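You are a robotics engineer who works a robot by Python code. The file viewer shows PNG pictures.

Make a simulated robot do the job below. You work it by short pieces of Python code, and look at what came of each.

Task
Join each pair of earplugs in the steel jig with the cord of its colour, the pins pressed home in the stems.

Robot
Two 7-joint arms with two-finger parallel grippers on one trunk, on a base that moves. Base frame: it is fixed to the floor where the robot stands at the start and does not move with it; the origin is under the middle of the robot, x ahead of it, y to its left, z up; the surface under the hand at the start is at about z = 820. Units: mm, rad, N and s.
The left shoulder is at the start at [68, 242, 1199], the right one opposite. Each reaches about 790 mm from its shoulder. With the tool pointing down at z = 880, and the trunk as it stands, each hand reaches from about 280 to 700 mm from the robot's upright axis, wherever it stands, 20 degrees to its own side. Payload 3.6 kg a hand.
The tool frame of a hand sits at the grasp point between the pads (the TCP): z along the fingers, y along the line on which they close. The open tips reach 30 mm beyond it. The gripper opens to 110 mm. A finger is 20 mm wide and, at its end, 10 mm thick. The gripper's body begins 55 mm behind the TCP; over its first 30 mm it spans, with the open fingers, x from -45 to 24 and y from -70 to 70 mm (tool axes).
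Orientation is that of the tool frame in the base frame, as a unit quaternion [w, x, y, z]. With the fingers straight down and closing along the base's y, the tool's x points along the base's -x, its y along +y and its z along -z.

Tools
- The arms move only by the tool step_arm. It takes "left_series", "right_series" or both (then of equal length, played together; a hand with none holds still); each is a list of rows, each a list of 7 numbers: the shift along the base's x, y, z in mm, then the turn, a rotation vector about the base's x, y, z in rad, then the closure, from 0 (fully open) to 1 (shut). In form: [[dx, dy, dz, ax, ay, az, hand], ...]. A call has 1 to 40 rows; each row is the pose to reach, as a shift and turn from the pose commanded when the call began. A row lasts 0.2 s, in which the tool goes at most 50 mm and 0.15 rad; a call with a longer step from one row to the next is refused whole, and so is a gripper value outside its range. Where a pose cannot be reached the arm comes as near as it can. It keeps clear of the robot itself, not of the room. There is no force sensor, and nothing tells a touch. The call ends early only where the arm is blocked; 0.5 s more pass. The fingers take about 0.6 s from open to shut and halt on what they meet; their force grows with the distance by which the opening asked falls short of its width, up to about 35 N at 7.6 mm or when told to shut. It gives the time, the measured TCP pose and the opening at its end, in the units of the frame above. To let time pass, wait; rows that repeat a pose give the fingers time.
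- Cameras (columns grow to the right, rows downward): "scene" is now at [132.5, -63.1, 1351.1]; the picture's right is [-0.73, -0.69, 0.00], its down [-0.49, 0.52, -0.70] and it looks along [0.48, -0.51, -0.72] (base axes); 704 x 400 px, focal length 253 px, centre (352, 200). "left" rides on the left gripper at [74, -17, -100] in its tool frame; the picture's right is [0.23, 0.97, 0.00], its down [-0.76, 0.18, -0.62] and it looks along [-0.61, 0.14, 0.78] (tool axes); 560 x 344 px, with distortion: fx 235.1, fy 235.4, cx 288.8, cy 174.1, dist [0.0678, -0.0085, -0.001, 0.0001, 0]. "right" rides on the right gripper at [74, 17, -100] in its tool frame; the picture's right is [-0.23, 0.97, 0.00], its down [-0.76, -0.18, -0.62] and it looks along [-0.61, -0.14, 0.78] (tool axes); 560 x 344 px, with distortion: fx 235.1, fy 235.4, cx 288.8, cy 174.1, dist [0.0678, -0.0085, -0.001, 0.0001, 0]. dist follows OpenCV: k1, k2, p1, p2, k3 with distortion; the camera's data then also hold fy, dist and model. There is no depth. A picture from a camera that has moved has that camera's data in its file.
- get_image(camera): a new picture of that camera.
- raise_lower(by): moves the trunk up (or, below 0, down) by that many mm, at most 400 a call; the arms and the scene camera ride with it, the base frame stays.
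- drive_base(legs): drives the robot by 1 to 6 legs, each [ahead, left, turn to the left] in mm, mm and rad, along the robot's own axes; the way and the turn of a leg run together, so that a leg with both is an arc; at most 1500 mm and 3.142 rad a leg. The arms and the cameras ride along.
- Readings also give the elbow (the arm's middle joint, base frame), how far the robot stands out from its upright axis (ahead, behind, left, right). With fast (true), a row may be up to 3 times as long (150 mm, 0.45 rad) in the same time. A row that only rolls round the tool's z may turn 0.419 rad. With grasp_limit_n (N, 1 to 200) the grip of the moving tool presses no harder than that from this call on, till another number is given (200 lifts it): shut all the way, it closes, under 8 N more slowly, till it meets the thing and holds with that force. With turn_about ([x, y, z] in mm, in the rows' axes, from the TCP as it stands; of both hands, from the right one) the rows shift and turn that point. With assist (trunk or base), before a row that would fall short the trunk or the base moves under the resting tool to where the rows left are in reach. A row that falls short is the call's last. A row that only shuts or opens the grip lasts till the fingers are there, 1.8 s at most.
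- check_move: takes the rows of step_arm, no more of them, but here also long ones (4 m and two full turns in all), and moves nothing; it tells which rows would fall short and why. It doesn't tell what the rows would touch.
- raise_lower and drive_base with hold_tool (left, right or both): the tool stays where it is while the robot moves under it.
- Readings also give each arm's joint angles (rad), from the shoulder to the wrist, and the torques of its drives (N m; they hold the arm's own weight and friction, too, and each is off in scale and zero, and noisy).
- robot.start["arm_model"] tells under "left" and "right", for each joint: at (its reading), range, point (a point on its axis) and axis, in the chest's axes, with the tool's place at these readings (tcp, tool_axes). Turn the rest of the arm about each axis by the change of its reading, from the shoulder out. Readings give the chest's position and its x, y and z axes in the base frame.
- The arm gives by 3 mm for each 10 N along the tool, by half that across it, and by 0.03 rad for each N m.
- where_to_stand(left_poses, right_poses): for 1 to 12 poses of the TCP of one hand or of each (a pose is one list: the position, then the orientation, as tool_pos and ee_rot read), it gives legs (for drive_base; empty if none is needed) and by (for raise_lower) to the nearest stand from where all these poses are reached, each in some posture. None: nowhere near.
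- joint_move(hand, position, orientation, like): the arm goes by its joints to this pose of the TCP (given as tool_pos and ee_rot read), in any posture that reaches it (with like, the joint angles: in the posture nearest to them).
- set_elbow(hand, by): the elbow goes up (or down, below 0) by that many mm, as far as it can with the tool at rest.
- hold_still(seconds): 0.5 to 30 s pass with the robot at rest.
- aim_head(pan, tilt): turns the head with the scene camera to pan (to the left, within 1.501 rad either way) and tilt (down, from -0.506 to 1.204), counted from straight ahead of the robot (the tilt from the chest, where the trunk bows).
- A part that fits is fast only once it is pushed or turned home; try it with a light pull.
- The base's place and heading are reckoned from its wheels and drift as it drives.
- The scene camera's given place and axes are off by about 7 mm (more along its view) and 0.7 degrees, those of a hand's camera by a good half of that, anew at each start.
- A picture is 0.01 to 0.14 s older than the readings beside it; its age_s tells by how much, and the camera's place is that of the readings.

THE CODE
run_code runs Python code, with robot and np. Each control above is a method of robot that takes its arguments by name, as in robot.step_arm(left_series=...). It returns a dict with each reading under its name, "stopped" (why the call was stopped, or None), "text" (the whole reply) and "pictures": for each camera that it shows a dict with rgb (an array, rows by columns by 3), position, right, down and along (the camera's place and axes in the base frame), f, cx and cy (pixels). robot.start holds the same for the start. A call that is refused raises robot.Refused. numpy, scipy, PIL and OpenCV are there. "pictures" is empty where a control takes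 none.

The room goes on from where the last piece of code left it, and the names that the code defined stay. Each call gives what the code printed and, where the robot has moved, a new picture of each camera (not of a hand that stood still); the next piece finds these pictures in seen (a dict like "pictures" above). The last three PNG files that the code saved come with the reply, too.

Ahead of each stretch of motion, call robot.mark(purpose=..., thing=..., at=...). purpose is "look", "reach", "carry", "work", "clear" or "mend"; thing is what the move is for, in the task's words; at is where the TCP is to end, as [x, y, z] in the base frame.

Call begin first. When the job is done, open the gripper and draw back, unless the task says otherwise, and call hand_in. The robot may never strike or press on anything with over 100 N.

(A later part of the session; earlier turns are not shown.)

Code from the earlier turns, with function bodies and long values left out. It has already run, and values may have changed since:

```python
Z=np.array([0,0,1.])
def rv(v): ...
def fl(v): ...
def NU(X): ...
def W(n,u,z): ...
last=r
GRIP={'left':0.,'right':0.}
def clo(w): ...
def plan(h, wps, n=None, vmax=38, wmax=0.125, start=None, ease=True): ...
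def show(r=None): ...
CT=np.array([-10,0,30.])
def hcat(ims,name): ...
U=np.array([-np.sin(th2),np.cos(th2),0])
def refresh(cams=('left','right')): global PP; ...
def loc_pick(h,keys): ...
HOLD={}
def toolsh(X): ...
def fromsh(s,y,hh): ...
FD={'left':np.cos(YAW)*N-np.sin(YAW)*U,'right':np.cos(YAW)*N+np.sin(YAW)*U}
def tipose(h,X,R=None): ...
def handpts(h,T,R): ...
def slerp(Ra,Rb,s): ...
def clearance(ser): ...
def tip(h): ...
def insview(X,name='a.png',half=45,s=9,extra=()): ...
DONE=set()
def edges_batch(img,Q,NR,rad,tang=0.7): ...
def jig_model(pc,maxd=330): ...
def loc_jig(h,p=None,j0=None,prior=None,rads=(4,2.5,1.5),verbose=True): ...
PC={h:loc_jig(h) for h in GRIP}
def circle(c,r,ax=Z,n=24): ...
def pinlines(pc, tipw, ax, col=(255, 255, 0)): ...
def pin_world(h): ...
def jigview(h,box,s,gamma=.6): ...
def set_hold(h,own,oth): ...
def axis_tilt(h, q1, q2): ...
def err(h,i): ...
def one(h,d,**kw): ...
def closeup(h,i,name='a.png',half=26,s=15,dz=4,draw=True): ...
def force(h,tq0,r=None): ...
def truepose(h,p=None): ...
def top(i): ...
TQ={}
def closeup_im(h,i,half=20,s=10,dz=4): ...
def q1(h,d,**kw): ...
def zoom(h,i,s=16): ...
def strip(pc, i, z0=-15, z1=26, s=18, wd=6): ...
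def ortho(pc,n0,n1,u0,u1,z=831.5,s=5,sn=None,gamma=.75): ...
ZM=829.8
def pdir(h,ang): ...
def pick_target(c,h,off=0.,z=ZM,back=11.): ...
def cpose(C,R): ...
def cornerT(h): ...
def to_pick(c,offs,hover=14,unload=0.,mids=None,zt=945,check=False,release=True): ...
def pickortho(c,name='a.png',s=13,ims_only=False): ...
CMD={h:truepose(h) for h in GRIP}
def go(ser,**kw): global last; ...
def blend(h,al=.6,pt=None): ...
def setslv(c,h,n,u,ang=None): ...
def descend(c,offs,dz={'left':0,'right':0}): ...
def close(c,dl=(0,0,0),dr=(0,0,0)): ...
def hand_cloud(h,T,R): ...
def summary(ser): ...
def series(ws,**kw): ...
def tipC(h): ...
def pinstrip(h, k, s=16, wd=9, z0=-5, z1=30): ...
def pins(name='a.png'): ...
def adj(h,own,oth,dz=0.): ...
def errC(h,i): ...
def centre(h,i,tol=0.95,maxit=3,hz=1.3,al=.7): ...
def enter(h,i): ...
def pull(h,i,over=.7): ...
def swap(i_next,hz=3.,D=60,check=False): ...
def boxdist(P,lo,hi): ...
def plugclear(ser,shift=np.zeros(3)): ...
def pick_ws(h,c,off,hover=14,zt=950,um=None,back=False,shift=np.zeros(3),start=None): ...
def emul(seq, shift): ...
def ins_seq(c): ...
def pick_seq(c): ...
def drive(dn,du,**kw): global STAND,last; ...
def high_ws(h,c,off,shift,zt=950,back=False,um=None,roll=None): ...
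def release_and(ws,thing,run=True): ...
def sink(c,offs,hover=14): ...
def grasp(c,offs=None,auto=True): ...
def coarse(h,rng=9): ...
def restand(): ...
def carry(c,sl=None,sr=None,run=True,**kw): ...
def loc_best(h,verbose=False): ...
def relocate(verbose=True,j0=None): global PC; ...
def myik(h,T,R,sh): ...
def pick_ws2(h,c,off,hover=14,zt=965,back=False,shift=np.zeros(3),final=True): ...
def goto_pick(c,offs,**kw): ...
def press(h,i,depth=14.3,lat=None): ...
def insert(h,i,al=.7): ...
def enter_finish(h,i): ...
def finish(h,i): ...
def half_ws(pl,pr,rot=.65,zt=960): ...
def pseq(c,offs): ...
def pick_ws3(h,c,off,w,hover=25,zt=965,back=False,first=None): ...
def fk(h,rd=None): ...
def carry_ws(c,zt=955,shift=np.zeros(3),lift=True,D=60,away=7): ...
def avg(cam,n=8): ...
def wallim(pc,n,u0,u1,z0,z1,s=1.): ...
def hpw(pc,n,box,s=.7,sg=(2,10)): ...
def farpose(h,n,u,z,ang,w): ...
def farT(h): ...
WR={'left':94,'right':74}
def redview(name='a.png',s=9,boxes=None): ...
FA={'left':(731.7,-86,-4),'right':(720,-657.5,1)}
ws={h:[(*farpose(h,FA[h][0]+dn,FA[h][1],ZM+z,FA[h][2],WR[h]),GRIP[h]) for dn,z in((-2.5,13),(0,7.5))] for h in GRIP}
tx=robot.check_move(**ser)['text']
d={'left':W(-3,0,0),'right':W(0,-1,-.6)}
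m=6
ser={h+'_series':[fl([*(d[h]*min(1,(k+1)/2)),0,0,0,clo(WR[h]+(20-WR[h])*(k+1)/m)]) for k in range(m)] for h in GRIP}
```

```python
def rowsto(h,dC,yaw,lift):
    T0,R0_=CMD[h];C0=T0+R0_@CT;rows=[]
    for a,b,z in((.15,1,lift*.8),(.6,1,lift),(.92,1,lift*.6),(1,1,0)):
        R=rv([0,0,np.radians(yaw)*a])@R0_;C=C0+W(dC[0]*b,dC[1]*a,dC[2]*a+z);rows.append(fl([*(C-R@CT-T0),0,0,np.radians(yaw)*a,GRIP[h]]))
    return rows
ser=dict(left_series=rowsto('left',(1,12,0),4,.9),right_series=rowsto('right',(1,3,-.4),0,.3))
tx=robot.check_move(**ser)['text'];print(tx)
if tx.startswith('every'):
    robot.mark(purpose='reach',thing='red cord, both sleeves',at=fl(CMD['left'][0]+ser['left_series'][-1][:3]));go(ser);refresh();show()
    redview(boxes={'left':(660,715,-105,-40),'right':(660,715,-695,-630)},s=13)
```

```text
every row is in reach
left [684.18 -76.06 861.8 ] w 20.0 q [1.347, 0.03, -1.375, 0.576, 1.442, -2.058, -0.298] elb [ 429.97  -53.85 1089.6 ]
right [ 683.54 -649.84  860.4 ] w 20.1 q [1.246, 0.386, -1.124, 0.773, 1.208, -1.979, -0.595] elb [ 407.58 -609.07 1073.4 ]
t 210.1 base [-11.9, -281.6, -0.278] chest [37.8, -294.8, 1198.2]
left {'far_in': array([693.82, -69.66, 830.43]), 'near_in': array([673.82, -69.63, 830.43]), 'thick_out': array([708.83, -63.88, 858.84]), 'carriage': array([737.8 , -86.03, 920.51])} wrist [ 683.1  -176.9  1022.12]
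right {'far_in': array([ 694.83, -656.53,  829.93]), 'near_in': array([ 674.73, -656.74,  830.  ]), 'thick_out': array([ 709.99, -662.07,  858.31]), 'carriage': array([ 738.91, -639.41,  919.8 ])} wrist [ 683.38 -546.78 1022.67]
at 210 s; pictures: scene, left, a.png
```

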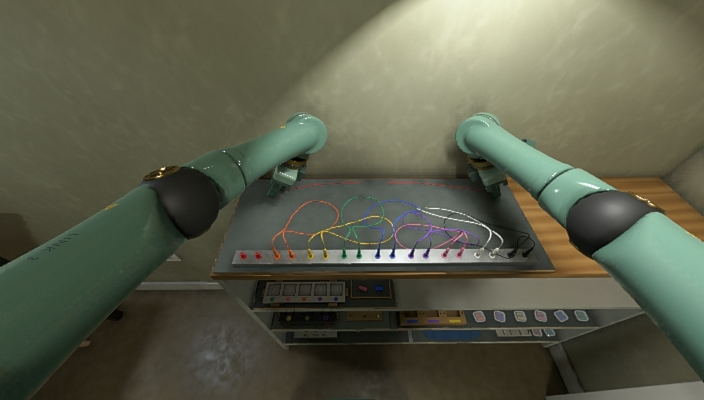

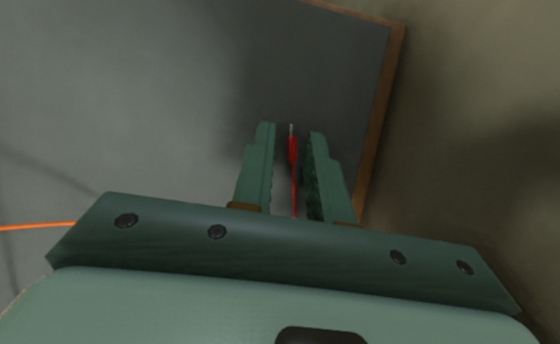

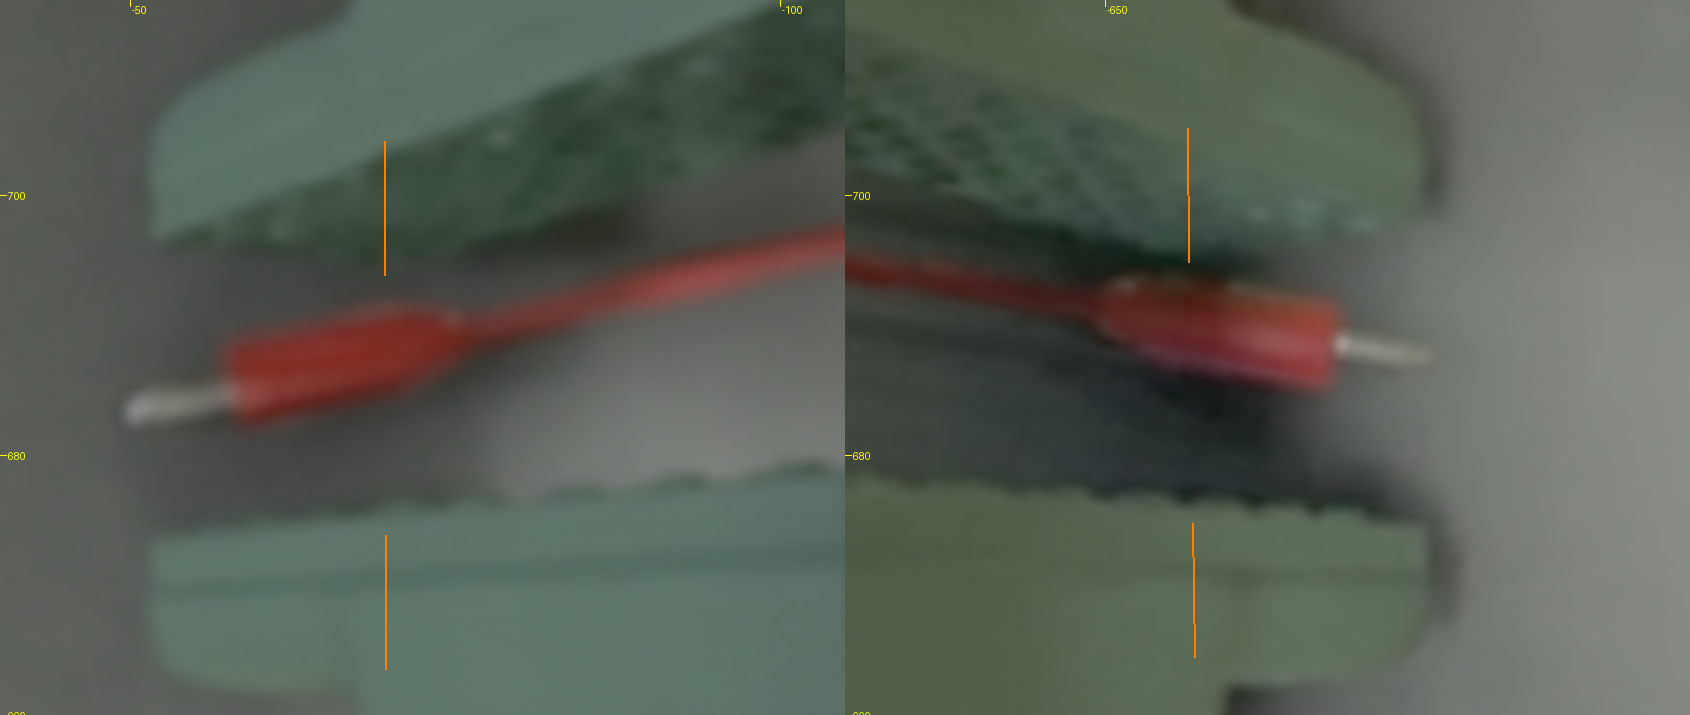

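```python
d={'left':W(0,0,-.7),'right':W(0,0,-.1)}
ser={h+'_series':[fl([*d[h],0,0,0,clo(12)]),fl([*d[h],0,0,0,1])] for h in GRIP}
robot.mark(purpose='reach',thing='red cord, grip both sleeves',at=fl(CMD['left'][0]+d['left']));go(ser,grasp_limit_n=25);refresh();show()
c={h:NU(cornerT(h)) for h in GRIP};setslv('red','left',c['left'][0],c['left'][1]+11,0);setslv('red','right',c['right'][0]+.2,c['right'][1]-11,1);pickortho('red')
```

```text
left [684.31 -76.54 861.6 ] w 5.4 q [1.349, 0.024, -1.374, 0.565, 1.44, -2.054, -0.304] elb [ 427.62  -54.71 1091.  ]
right [ 684.22 -647.05  860.3 ] w 5.0 q [1.244, 0.386, -1.124, 0.777, 1.21, -1.983, -0.602] elb [ 407.58 -609.07 1073.4 ]
t 212.1 base [-11.9, -281.5, -0.278] chest [37.8, -294.7, 1198.2]
left corner [685.33 -70.87 829.35] sleeve {'n': np.float64(685.33), 'u': np.float64(-59.87), 'ang': np.float64(0.0)}
right corner [ 683.02 -655.57  828.87] sleeve {'n': np.float64(683.22), 'u': np.float64(-666.57), 'ang': np.float64(0.02)}
at 212 s; pictures: scene, right, left, a.png
```

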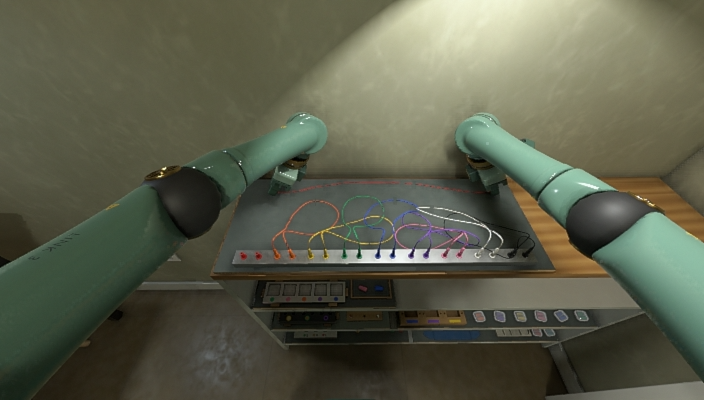

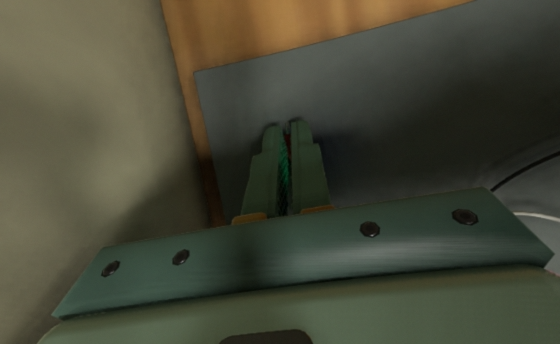

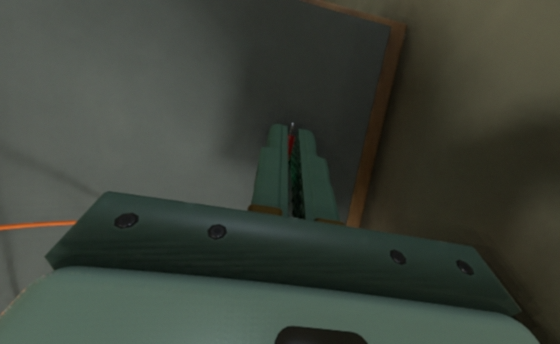

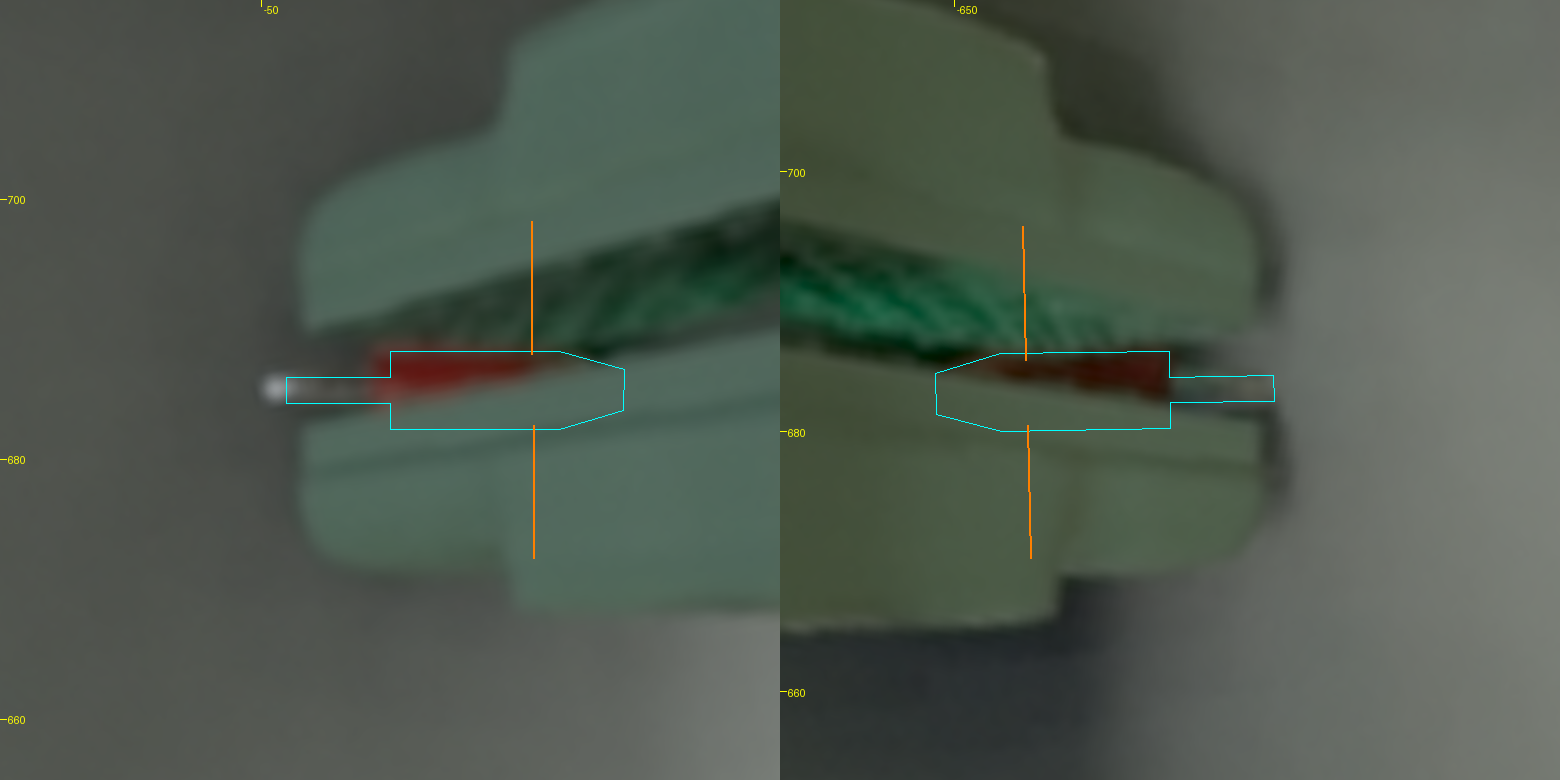

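```python
for h in GRIP: print(blend(h,.4))
carry('red',20.5,19.1,run=False,zt=990)
```

```text
[ 2.31  0.35 -0.45]
[-0.99  0.58 -0.73]
every row is in reach
rows 26 hand gap 40
left max n 736.0 tips [(682, -64, 843), (671, -70, 892), (660, -72, 956), (648, -73, 977), (633, -65, 987), (616, -51, 995), (598, -38, 1000), (579, -28, 1002), (558, -17, 1002), (536, -10, 1000), (515, -15, 991), (492, -37, 936), (482, -43, 888)] body min z over jig 906.0
right max n 735.0 tips [(681, -663, 844), (671, -646, 899), (659, -609, 960), (643, -565, 978), (621, -511, 989), (600, -452, 996), (582, -390, 1000), (564, -318, 1001), (545, -240, 1001), (527, -170, 999), (515, -121, 996), (482, -107, 948), (445, -92, 908)] body min z over jig 975.0
near plugs {'left': {}, 'right': {}}
at 212 s; pictures: scene
```

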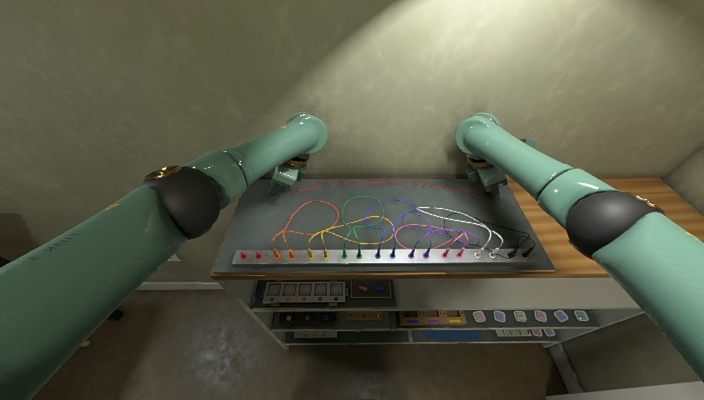

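```python
carry('red',20.5,19.1,zt=990)
```

```text
every row is in reach
rows 26 hand gap 40
left max n 736.0 tips [(682, -64, 843), (671, -70, 892), (660, -72, 956), (648, -73, 977), (633, -65, 987), (616, -51, 995), (598, -38, 1000), (579, -28, 1002), (558, -17, 1002), (536, -10, 1000), (515, -15, 991), (492, -37, 936), (482, -43, 888)] body min z over jig 906.0
right max n 735.0 tips [(681, -663, 844), (671, -646, 899), (659, -609, 960), (643, -565, 978), (621, -511, 989), (600, -452, 996), (582, -390, 1000), (564, -318, 1001), (545, -240, 1001), (527, -170, 999), (515, -121, 996), (482, -107, 948), (445, -92, 908)] body min z over jig 975.0
near plugs {'left': {}, 'right': {}}
left [463.01 -24.44 892.9 ] w 5.4 q [0.037, 1.351, -0.572, 2.229, 0.806, -0.237, 0.288] elb [ 154.31  271.47 1110.6 ]
right [ 420.   -106.53  916.1 ] w 5.0 q [0.677, 0.03, -1.389, 1.951, 0.293, -1.456, 1.215] elb [ 294.43 -498.71  931.3 ]
t 217.8 base [-11.9, -281.6, -0.278] chest [37.6, -294.8, 1198.9]
left [92, 92, 76, 92] [0.4  0.74 1.07] {0: 0.08, 1: -0.01, 2: -0.2, 3: -0.0, 4: 0.09, 5: -0.09}
right [85, 85, 85, 85] [-0.46 -1.09 -0.23] {0: -0.09, 1: 0.09, 2: 0.26, 3: -0.28, 4: 0.14}
left s,y,h [20.5  0.   2.6] tip [483.94 -45.56 866.01]
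right s,y,h [19.1  0.   2.6] tip [440.13 -88.61 890.59]
at 218 s; pictures: scene, right, left, a.png
```

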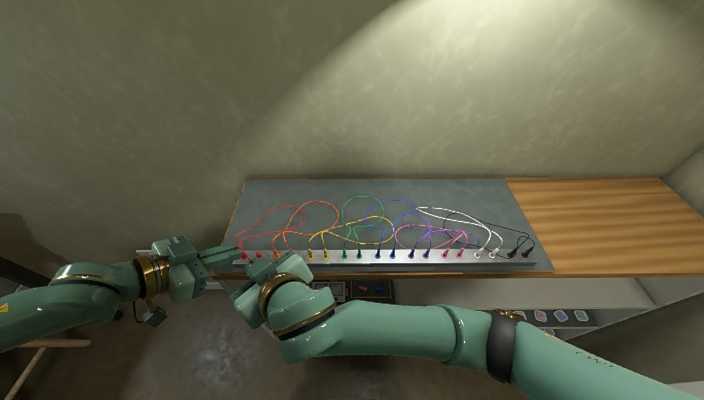

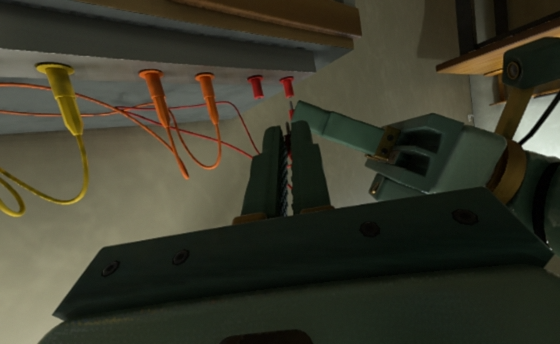

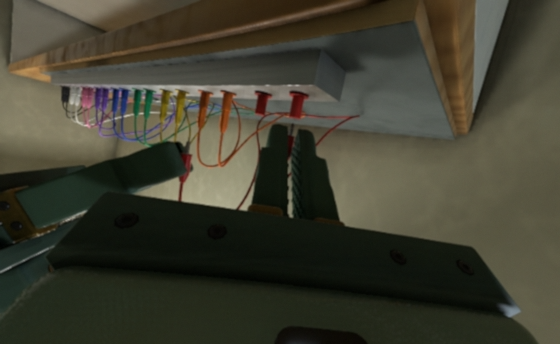

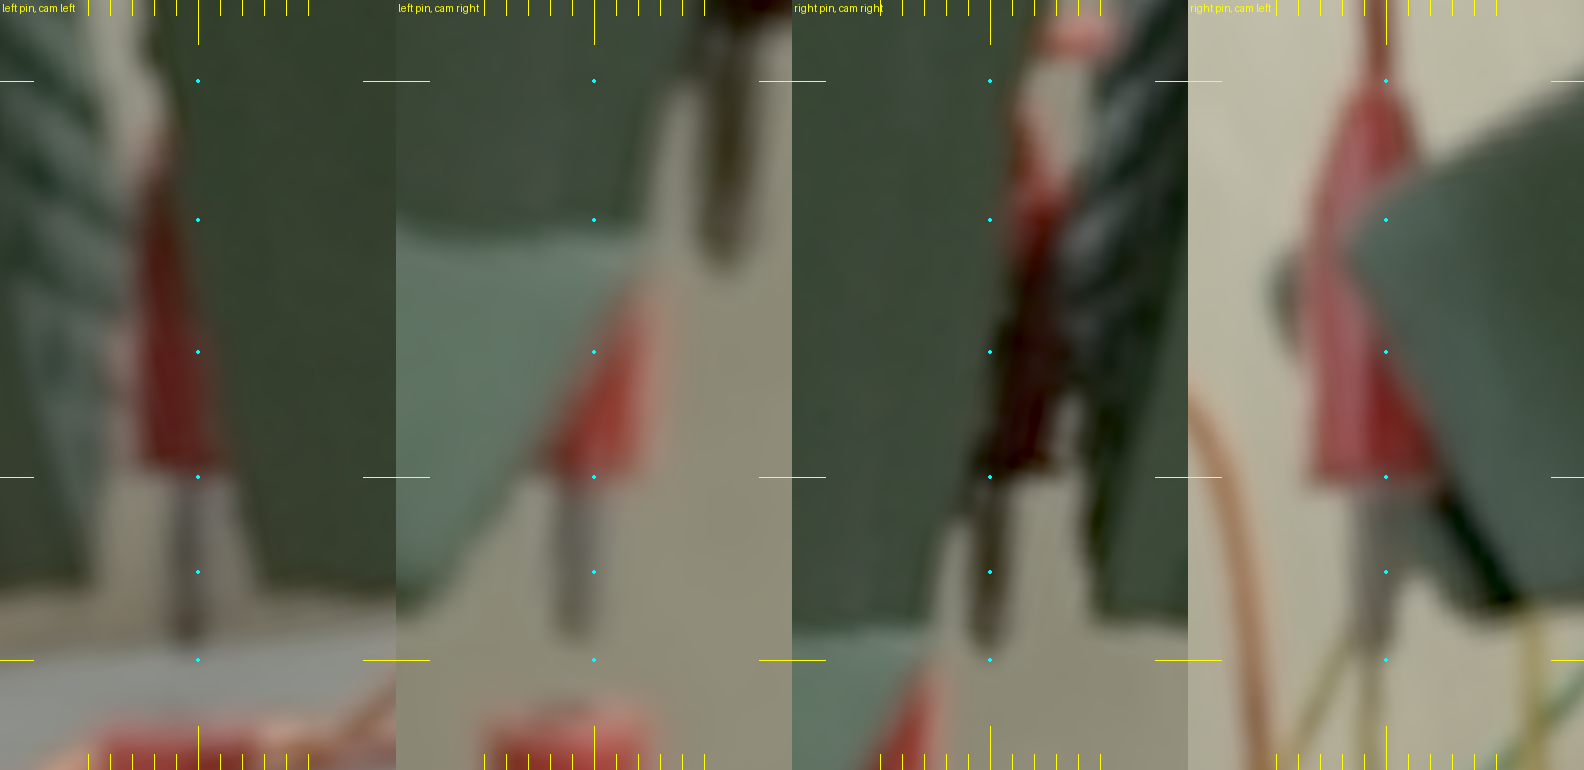

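```python
adj('left',-.45,-.9,.3);adj('right',-.15,-.5,0);blend('right',.7,HOLD['right']);print(err('left',0))
ims=insert('left',0);hcat(ims,'a.png')
```

```text
left s,y,h [20.2   0.35  3.48]
right s,y,h [19.1   0.09  2.06]
[-0.07 -0.5   3.31]
left centre [-0.07 -0.5   3.31] [-0.16 -0.09  4.21] -> [-0.13  1.15  1.55]
left enter [-0.13  1.15  1.55] [-0.08  0.69  1.45] -> [ 1.11 -0.56 -0.32] F [-1.41  3.66 -0.07]
at 219 s; pictures: scene, left, a.png
```

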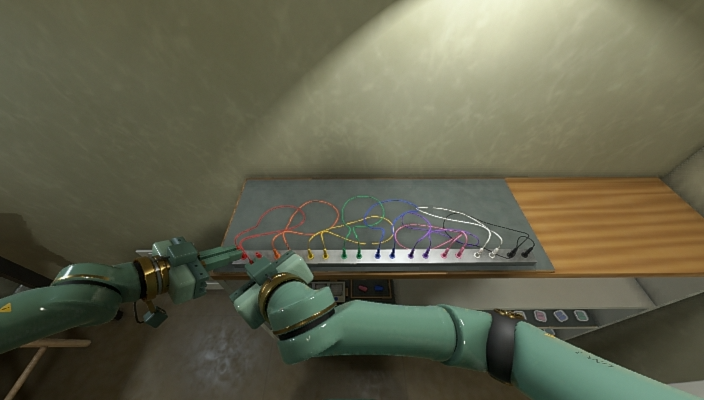

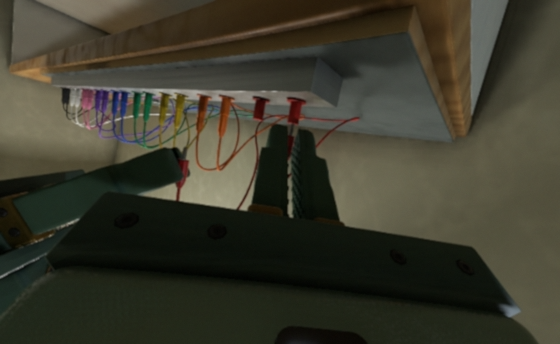

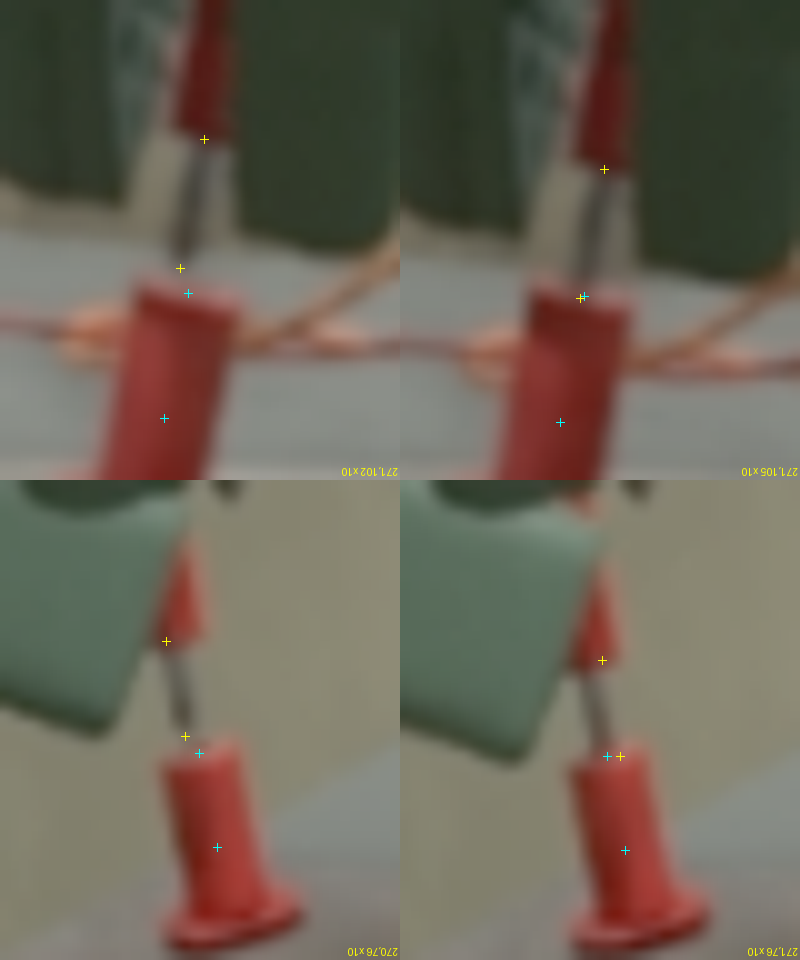

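```python
hcat([strip(PC['left'],0,s=22),strip(PC['right'],0,s=22)],'a.png'); print(errC('left',0))
```

```text
[-0.   0.  -3.3]
at 219 s; pictures: a.png
```

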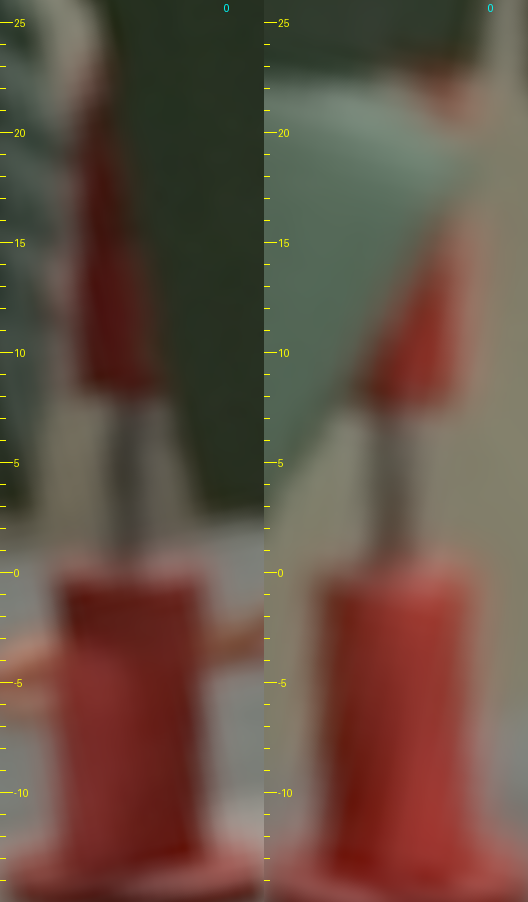

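```python
robot.mark(purpose='work',thing='red cord, left pin into its stem',at=fl(CMD['left'][0]-Z*5.4))
ims=press('left',0,depth=14.6,lat=np.zeros(2));hcat(ims+[strip(PC['left'],0,s=23),strip(PC['right'],0,s=23)],'a.png')
```

```text
left press [ 0.38  0.66 -8.23] F [-2.34  4.73 -4.44] w 5.4
at 220 s; pictures: scene, left, a.png
```

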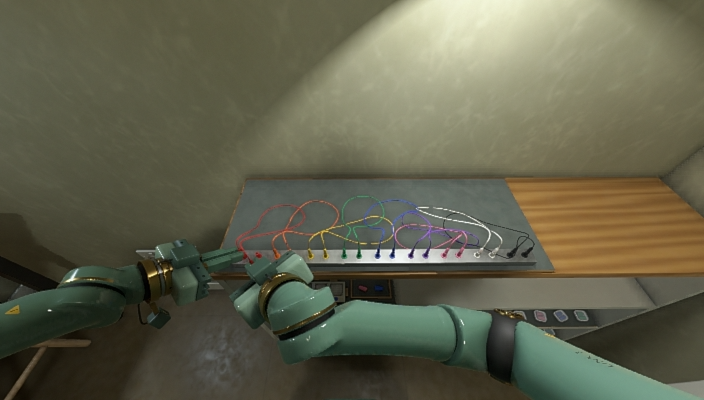

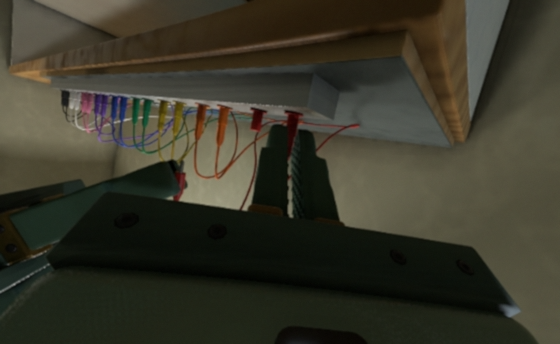

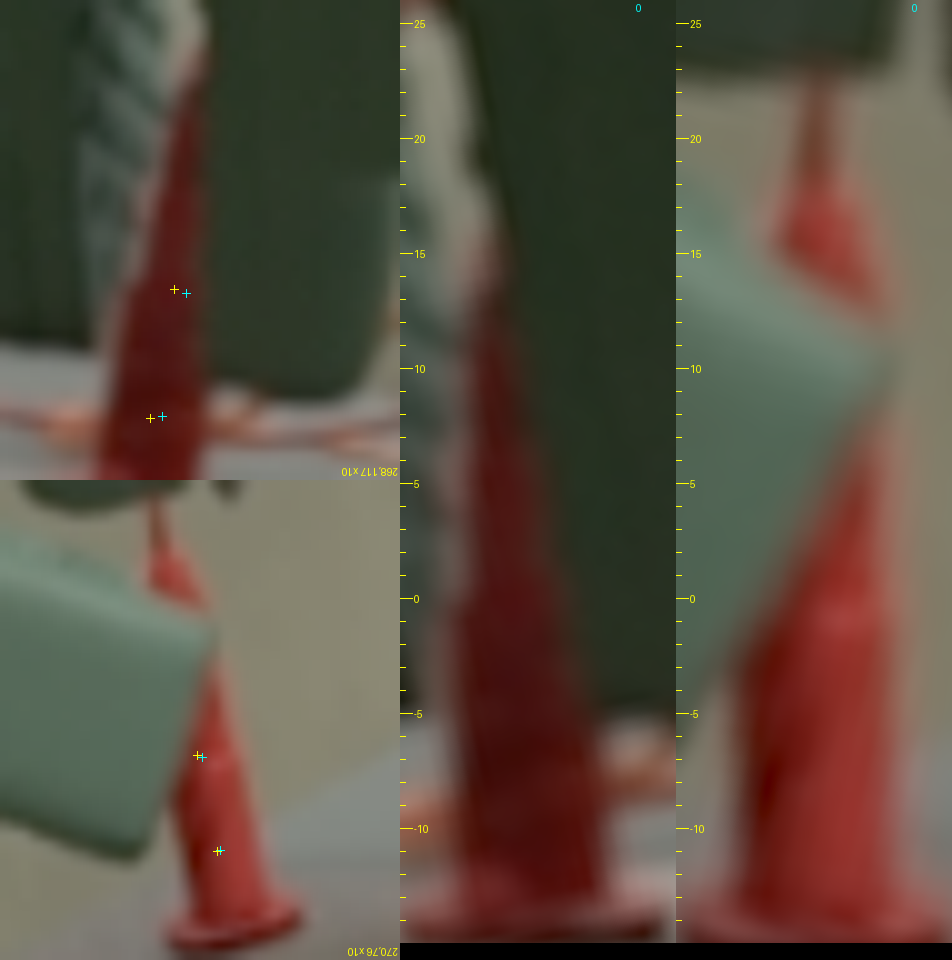

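```python
s0=strip(PC['right'],0,s=23)
q1('left',[[0,-.4,-1.8]],n=1);print(err('left',0),force('left',TQ['left']));s1=strip(PC['right'],0,s=23)
ims=pull('left',0,over=.2);hcat([s0,s1,strip(PC['right'],0,s=23)],'a.png')
```

```text
[ 1.22 -0.31 -8.58] [  1.87   0.75 -12.12]
left pull 8.3 [ 0.35  0.31 -8.08] F [-2.09  0.83  4.76]
at 221 s; pictures: scene, a.png
```

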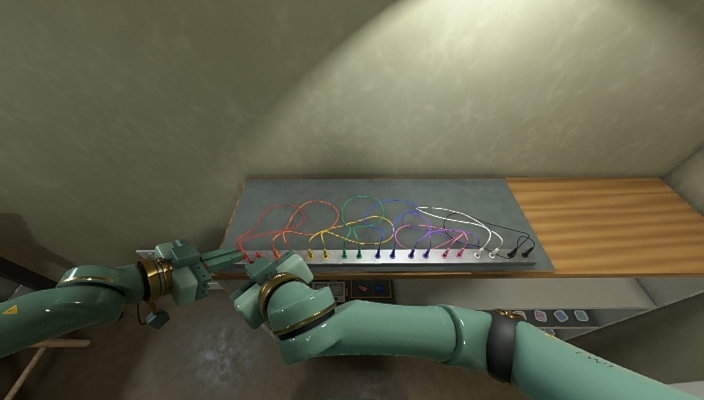

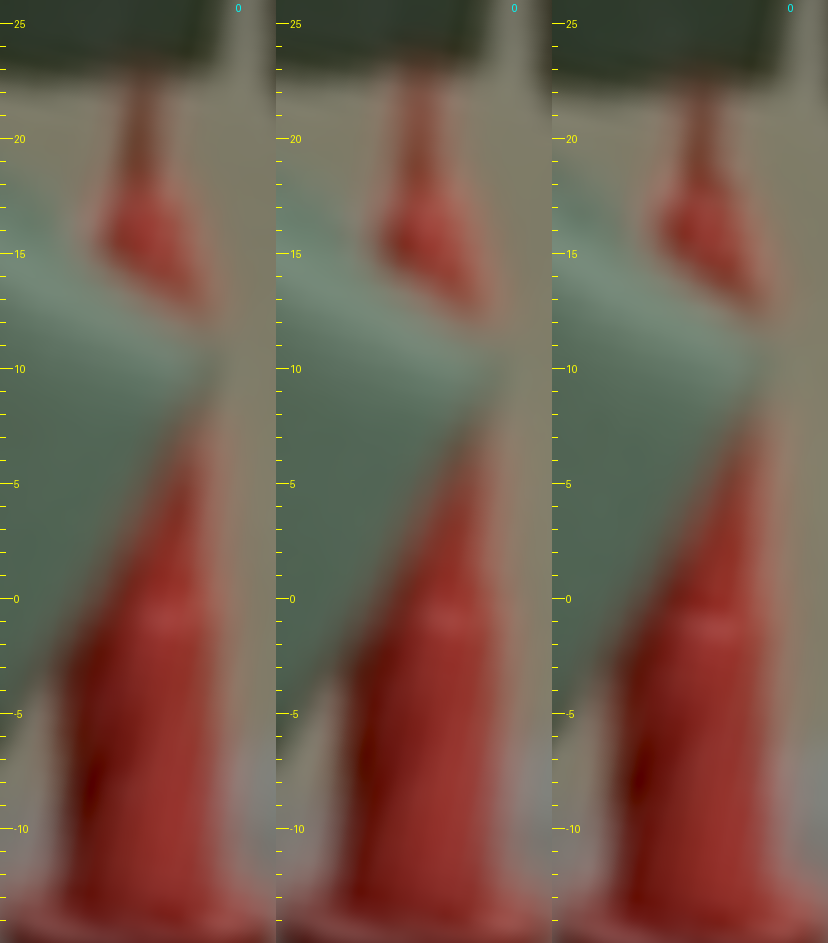

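```python
robot.mark(purpose='mend',thing='red cord, press the left pin home again',at=fl(CMD['left'][0]-Z*.5))
print(errC('left',0));d=16+errC('left',0)[2]
q1('left',[[0,0,-d*.55],[0,0,-d]]);print(err('left',0),force('left',TQ['left']));s2=strip(PC['right'],0,s=23)
q1('left',[[0,0,3],[0,0,5.2]]);print(err('left',0),errC('left',0),force('left',TQ['left']))
hcat([s1,s2,strip(PC['right'],0,s=23)],'a.png')
```

```text
[-0.   -0.4  -8.08]
[ 1.48 -1.02 -8.65] [  3.5   -2.49 -10.46]
[ 1.08 -0.65 -8.53] [ -0.   -0.4 -10.8] [-6.44  4.64  5.72]
at 223 s; pictures: scene, a.png
```

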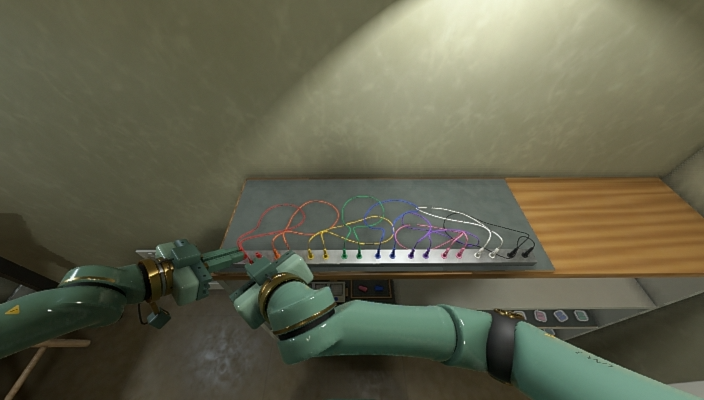

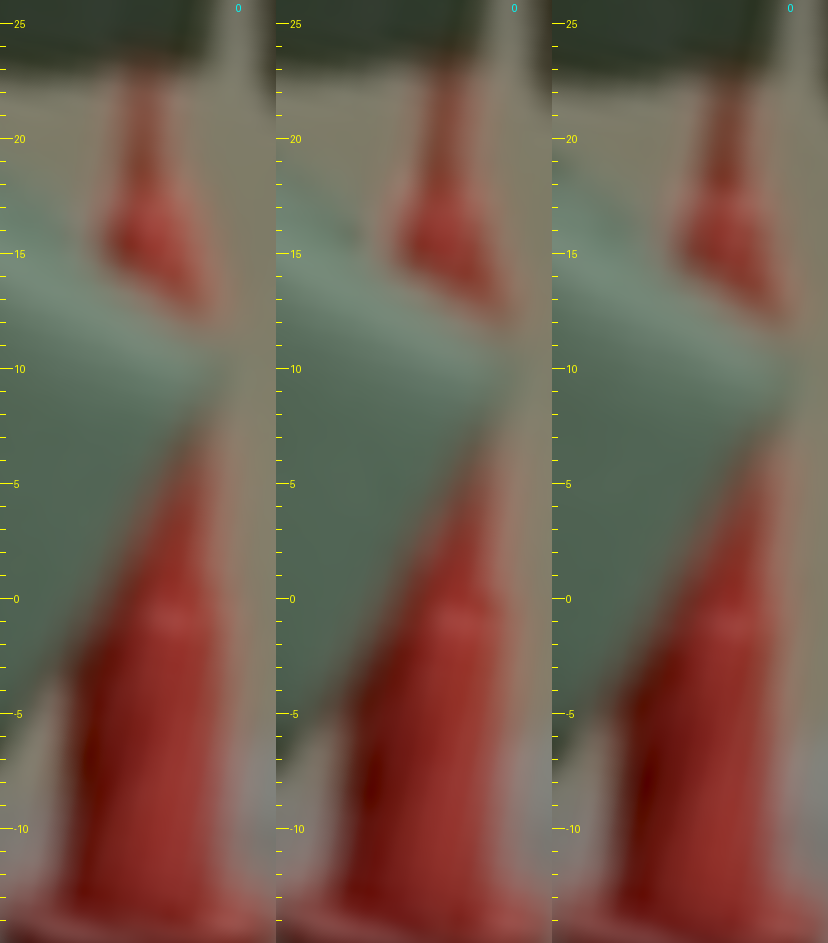

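```python
if swap(1):
    hcat([pinstrip('right','right',s=22),pinstrip('right','left',s=22),strip(PC['right'],0,s=18),strip(PC['left'],0,s=18)],'a.png');print(err('right',1))
```

```text
[ 0.97 -0.51  3.99]
at 225 s; pictures: scene, right, left, a.png
```

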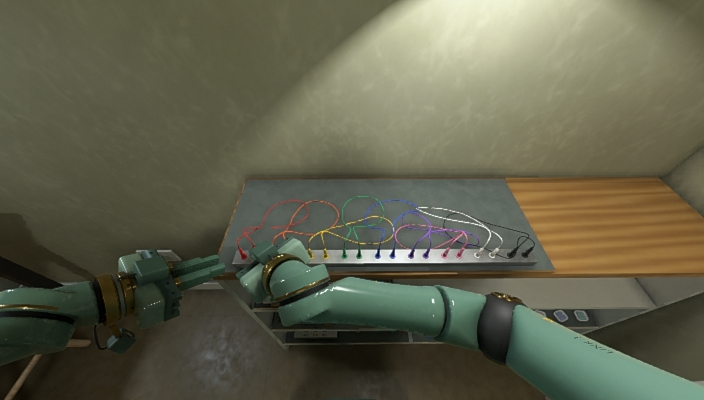

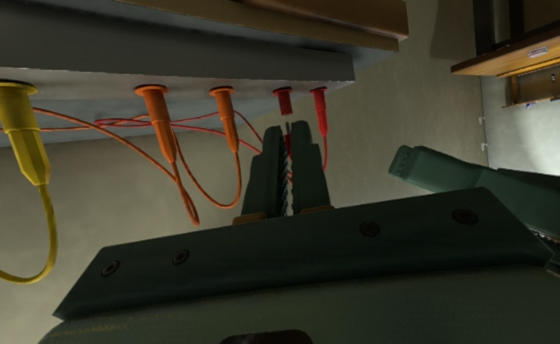

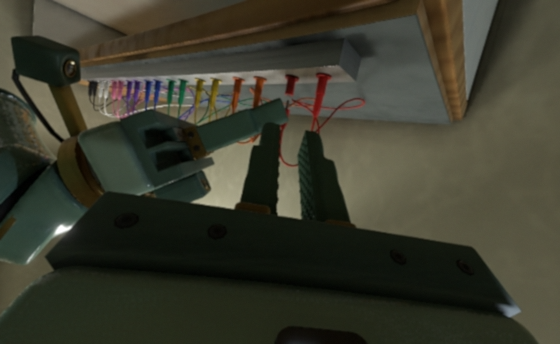

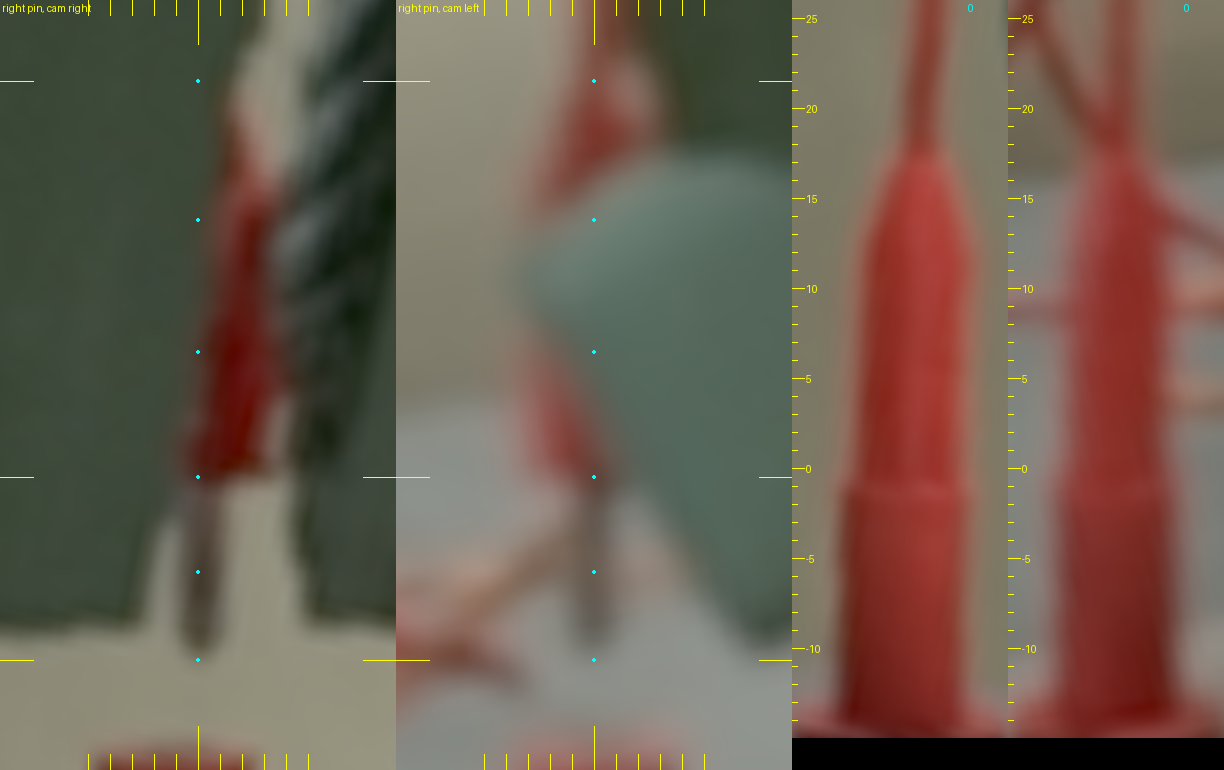

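```python
ims=insert('right',1,al=.6);hcat(ims,'a.png')
```

```text
right centre [ 0.97 -0.51  3.99] [ 0.58 -0.31  3.6 ] -> [0.91 0.17 1.24]
right enter [0.91 0.17 1.24] [0.55 0.1  1.26] -> [ 0.27  0.34 -1.3 ] F [-0.09  1.47 -3.84]
right press [-0.26  0.19 -8.5 ] F [-1.54 -1.85 -9.39] w 5.0
right pull 6.4 [-0.35  0.05 -8.39] F [-1.09  0.6   1.56]
at 229 s; pictures: scene, right, a.png
```

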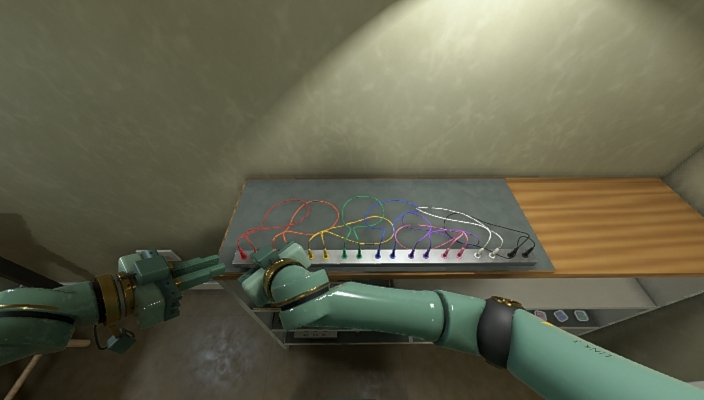

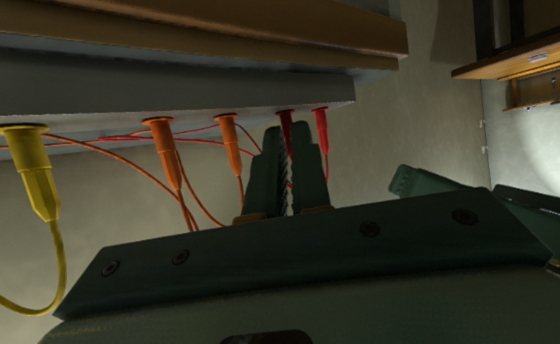

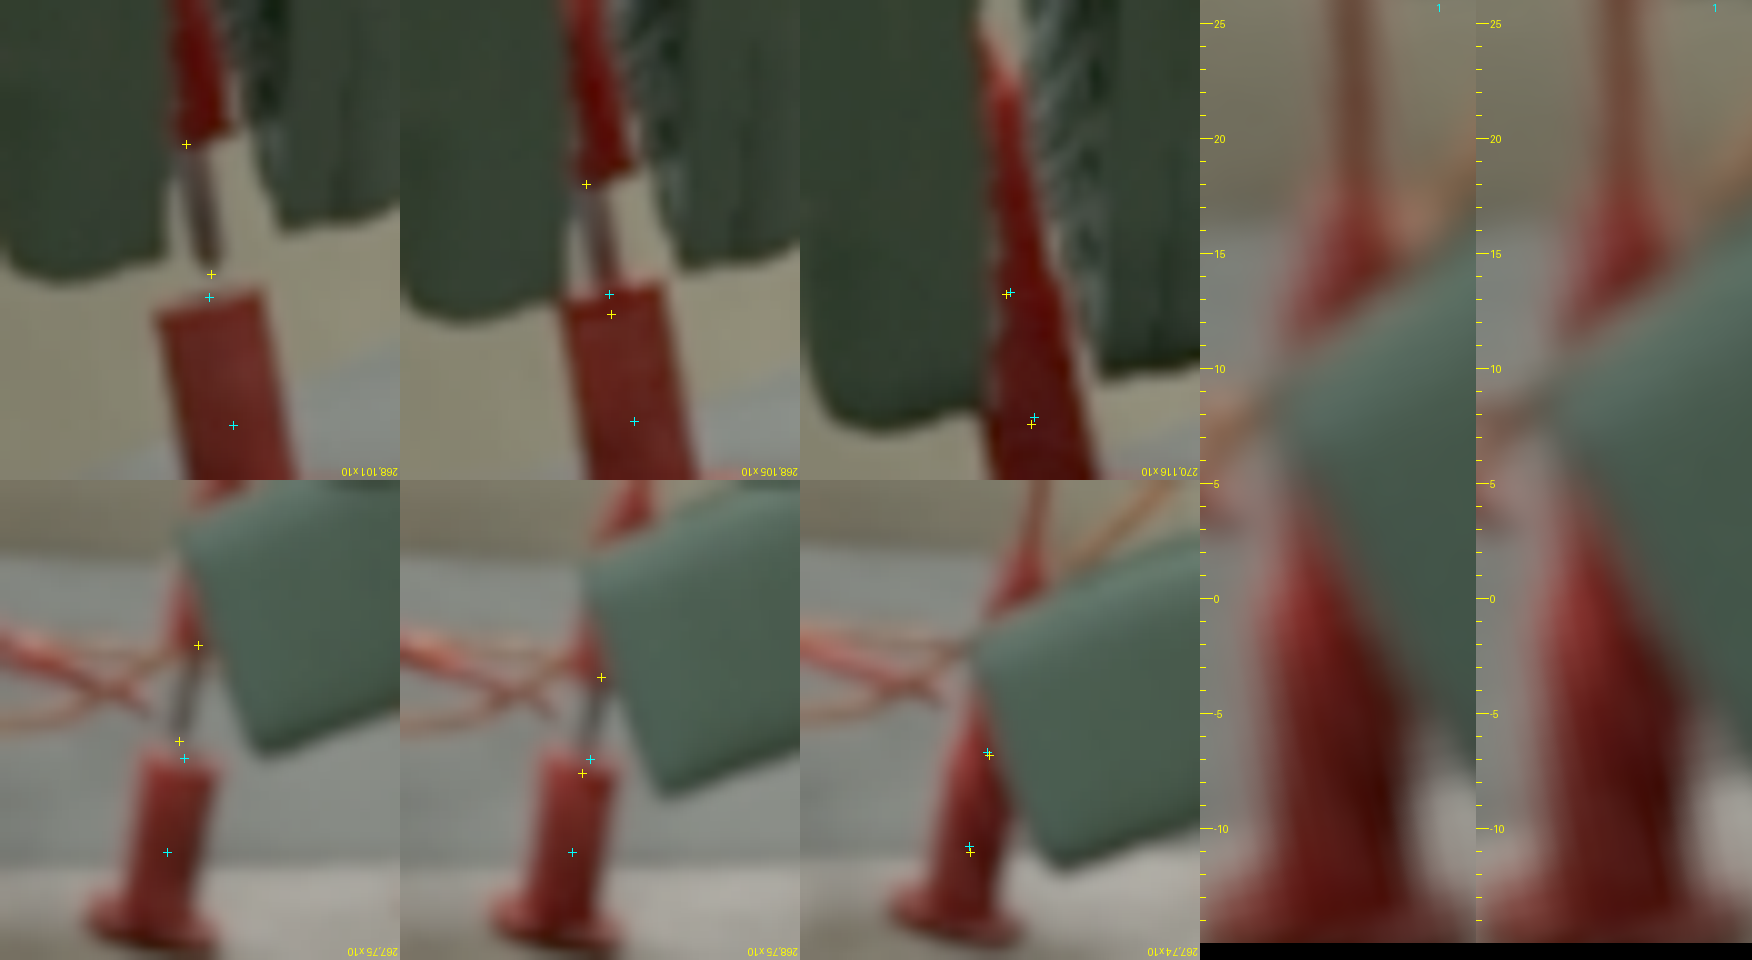

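```python
DONE.add(1)
t=tipC('right');wr=[(*tipose('right',t-FD['right']*18+Z*2),clo(14)),(*tipose('right',t-FD['right']*45+Z*12-U*5),clo(16)),(*tipose('right',W(436,-135,888)),clo(30))]
g0=GRIP['right'];GRIP['right']=clo(14);rows=plan('right',wr,start=CMD['right'],vmax=25);GRIP['right']=g0
ser=dict(right_series=[fl([0,0,0,0,0,0,clo(14)])]+rows);tx=robot.check_move(**ser)['text'];print(tx,len(rows));plugclear(ser)
if tx.startswith('every'):
    robot.mark(purpose='clear',thing='red cord, right pin',at=fl(wr[-1][0]));go(ser);refresh();relocate(False)
    hcat([strip(PC['left'],0),strip(PC['left'],1),strip(PC['right'],1),strip(PC['right'],2),strip(PC['right'],3),strip(PC['right'],4),strip(PC['right'],5)],'a.png')
```

```text
every row is in reach 5
near plugs {'right': {1: (-0.9, 0), 2: (2.8, 0)}}
at 231 s; pictures: scene, right, a.png
```

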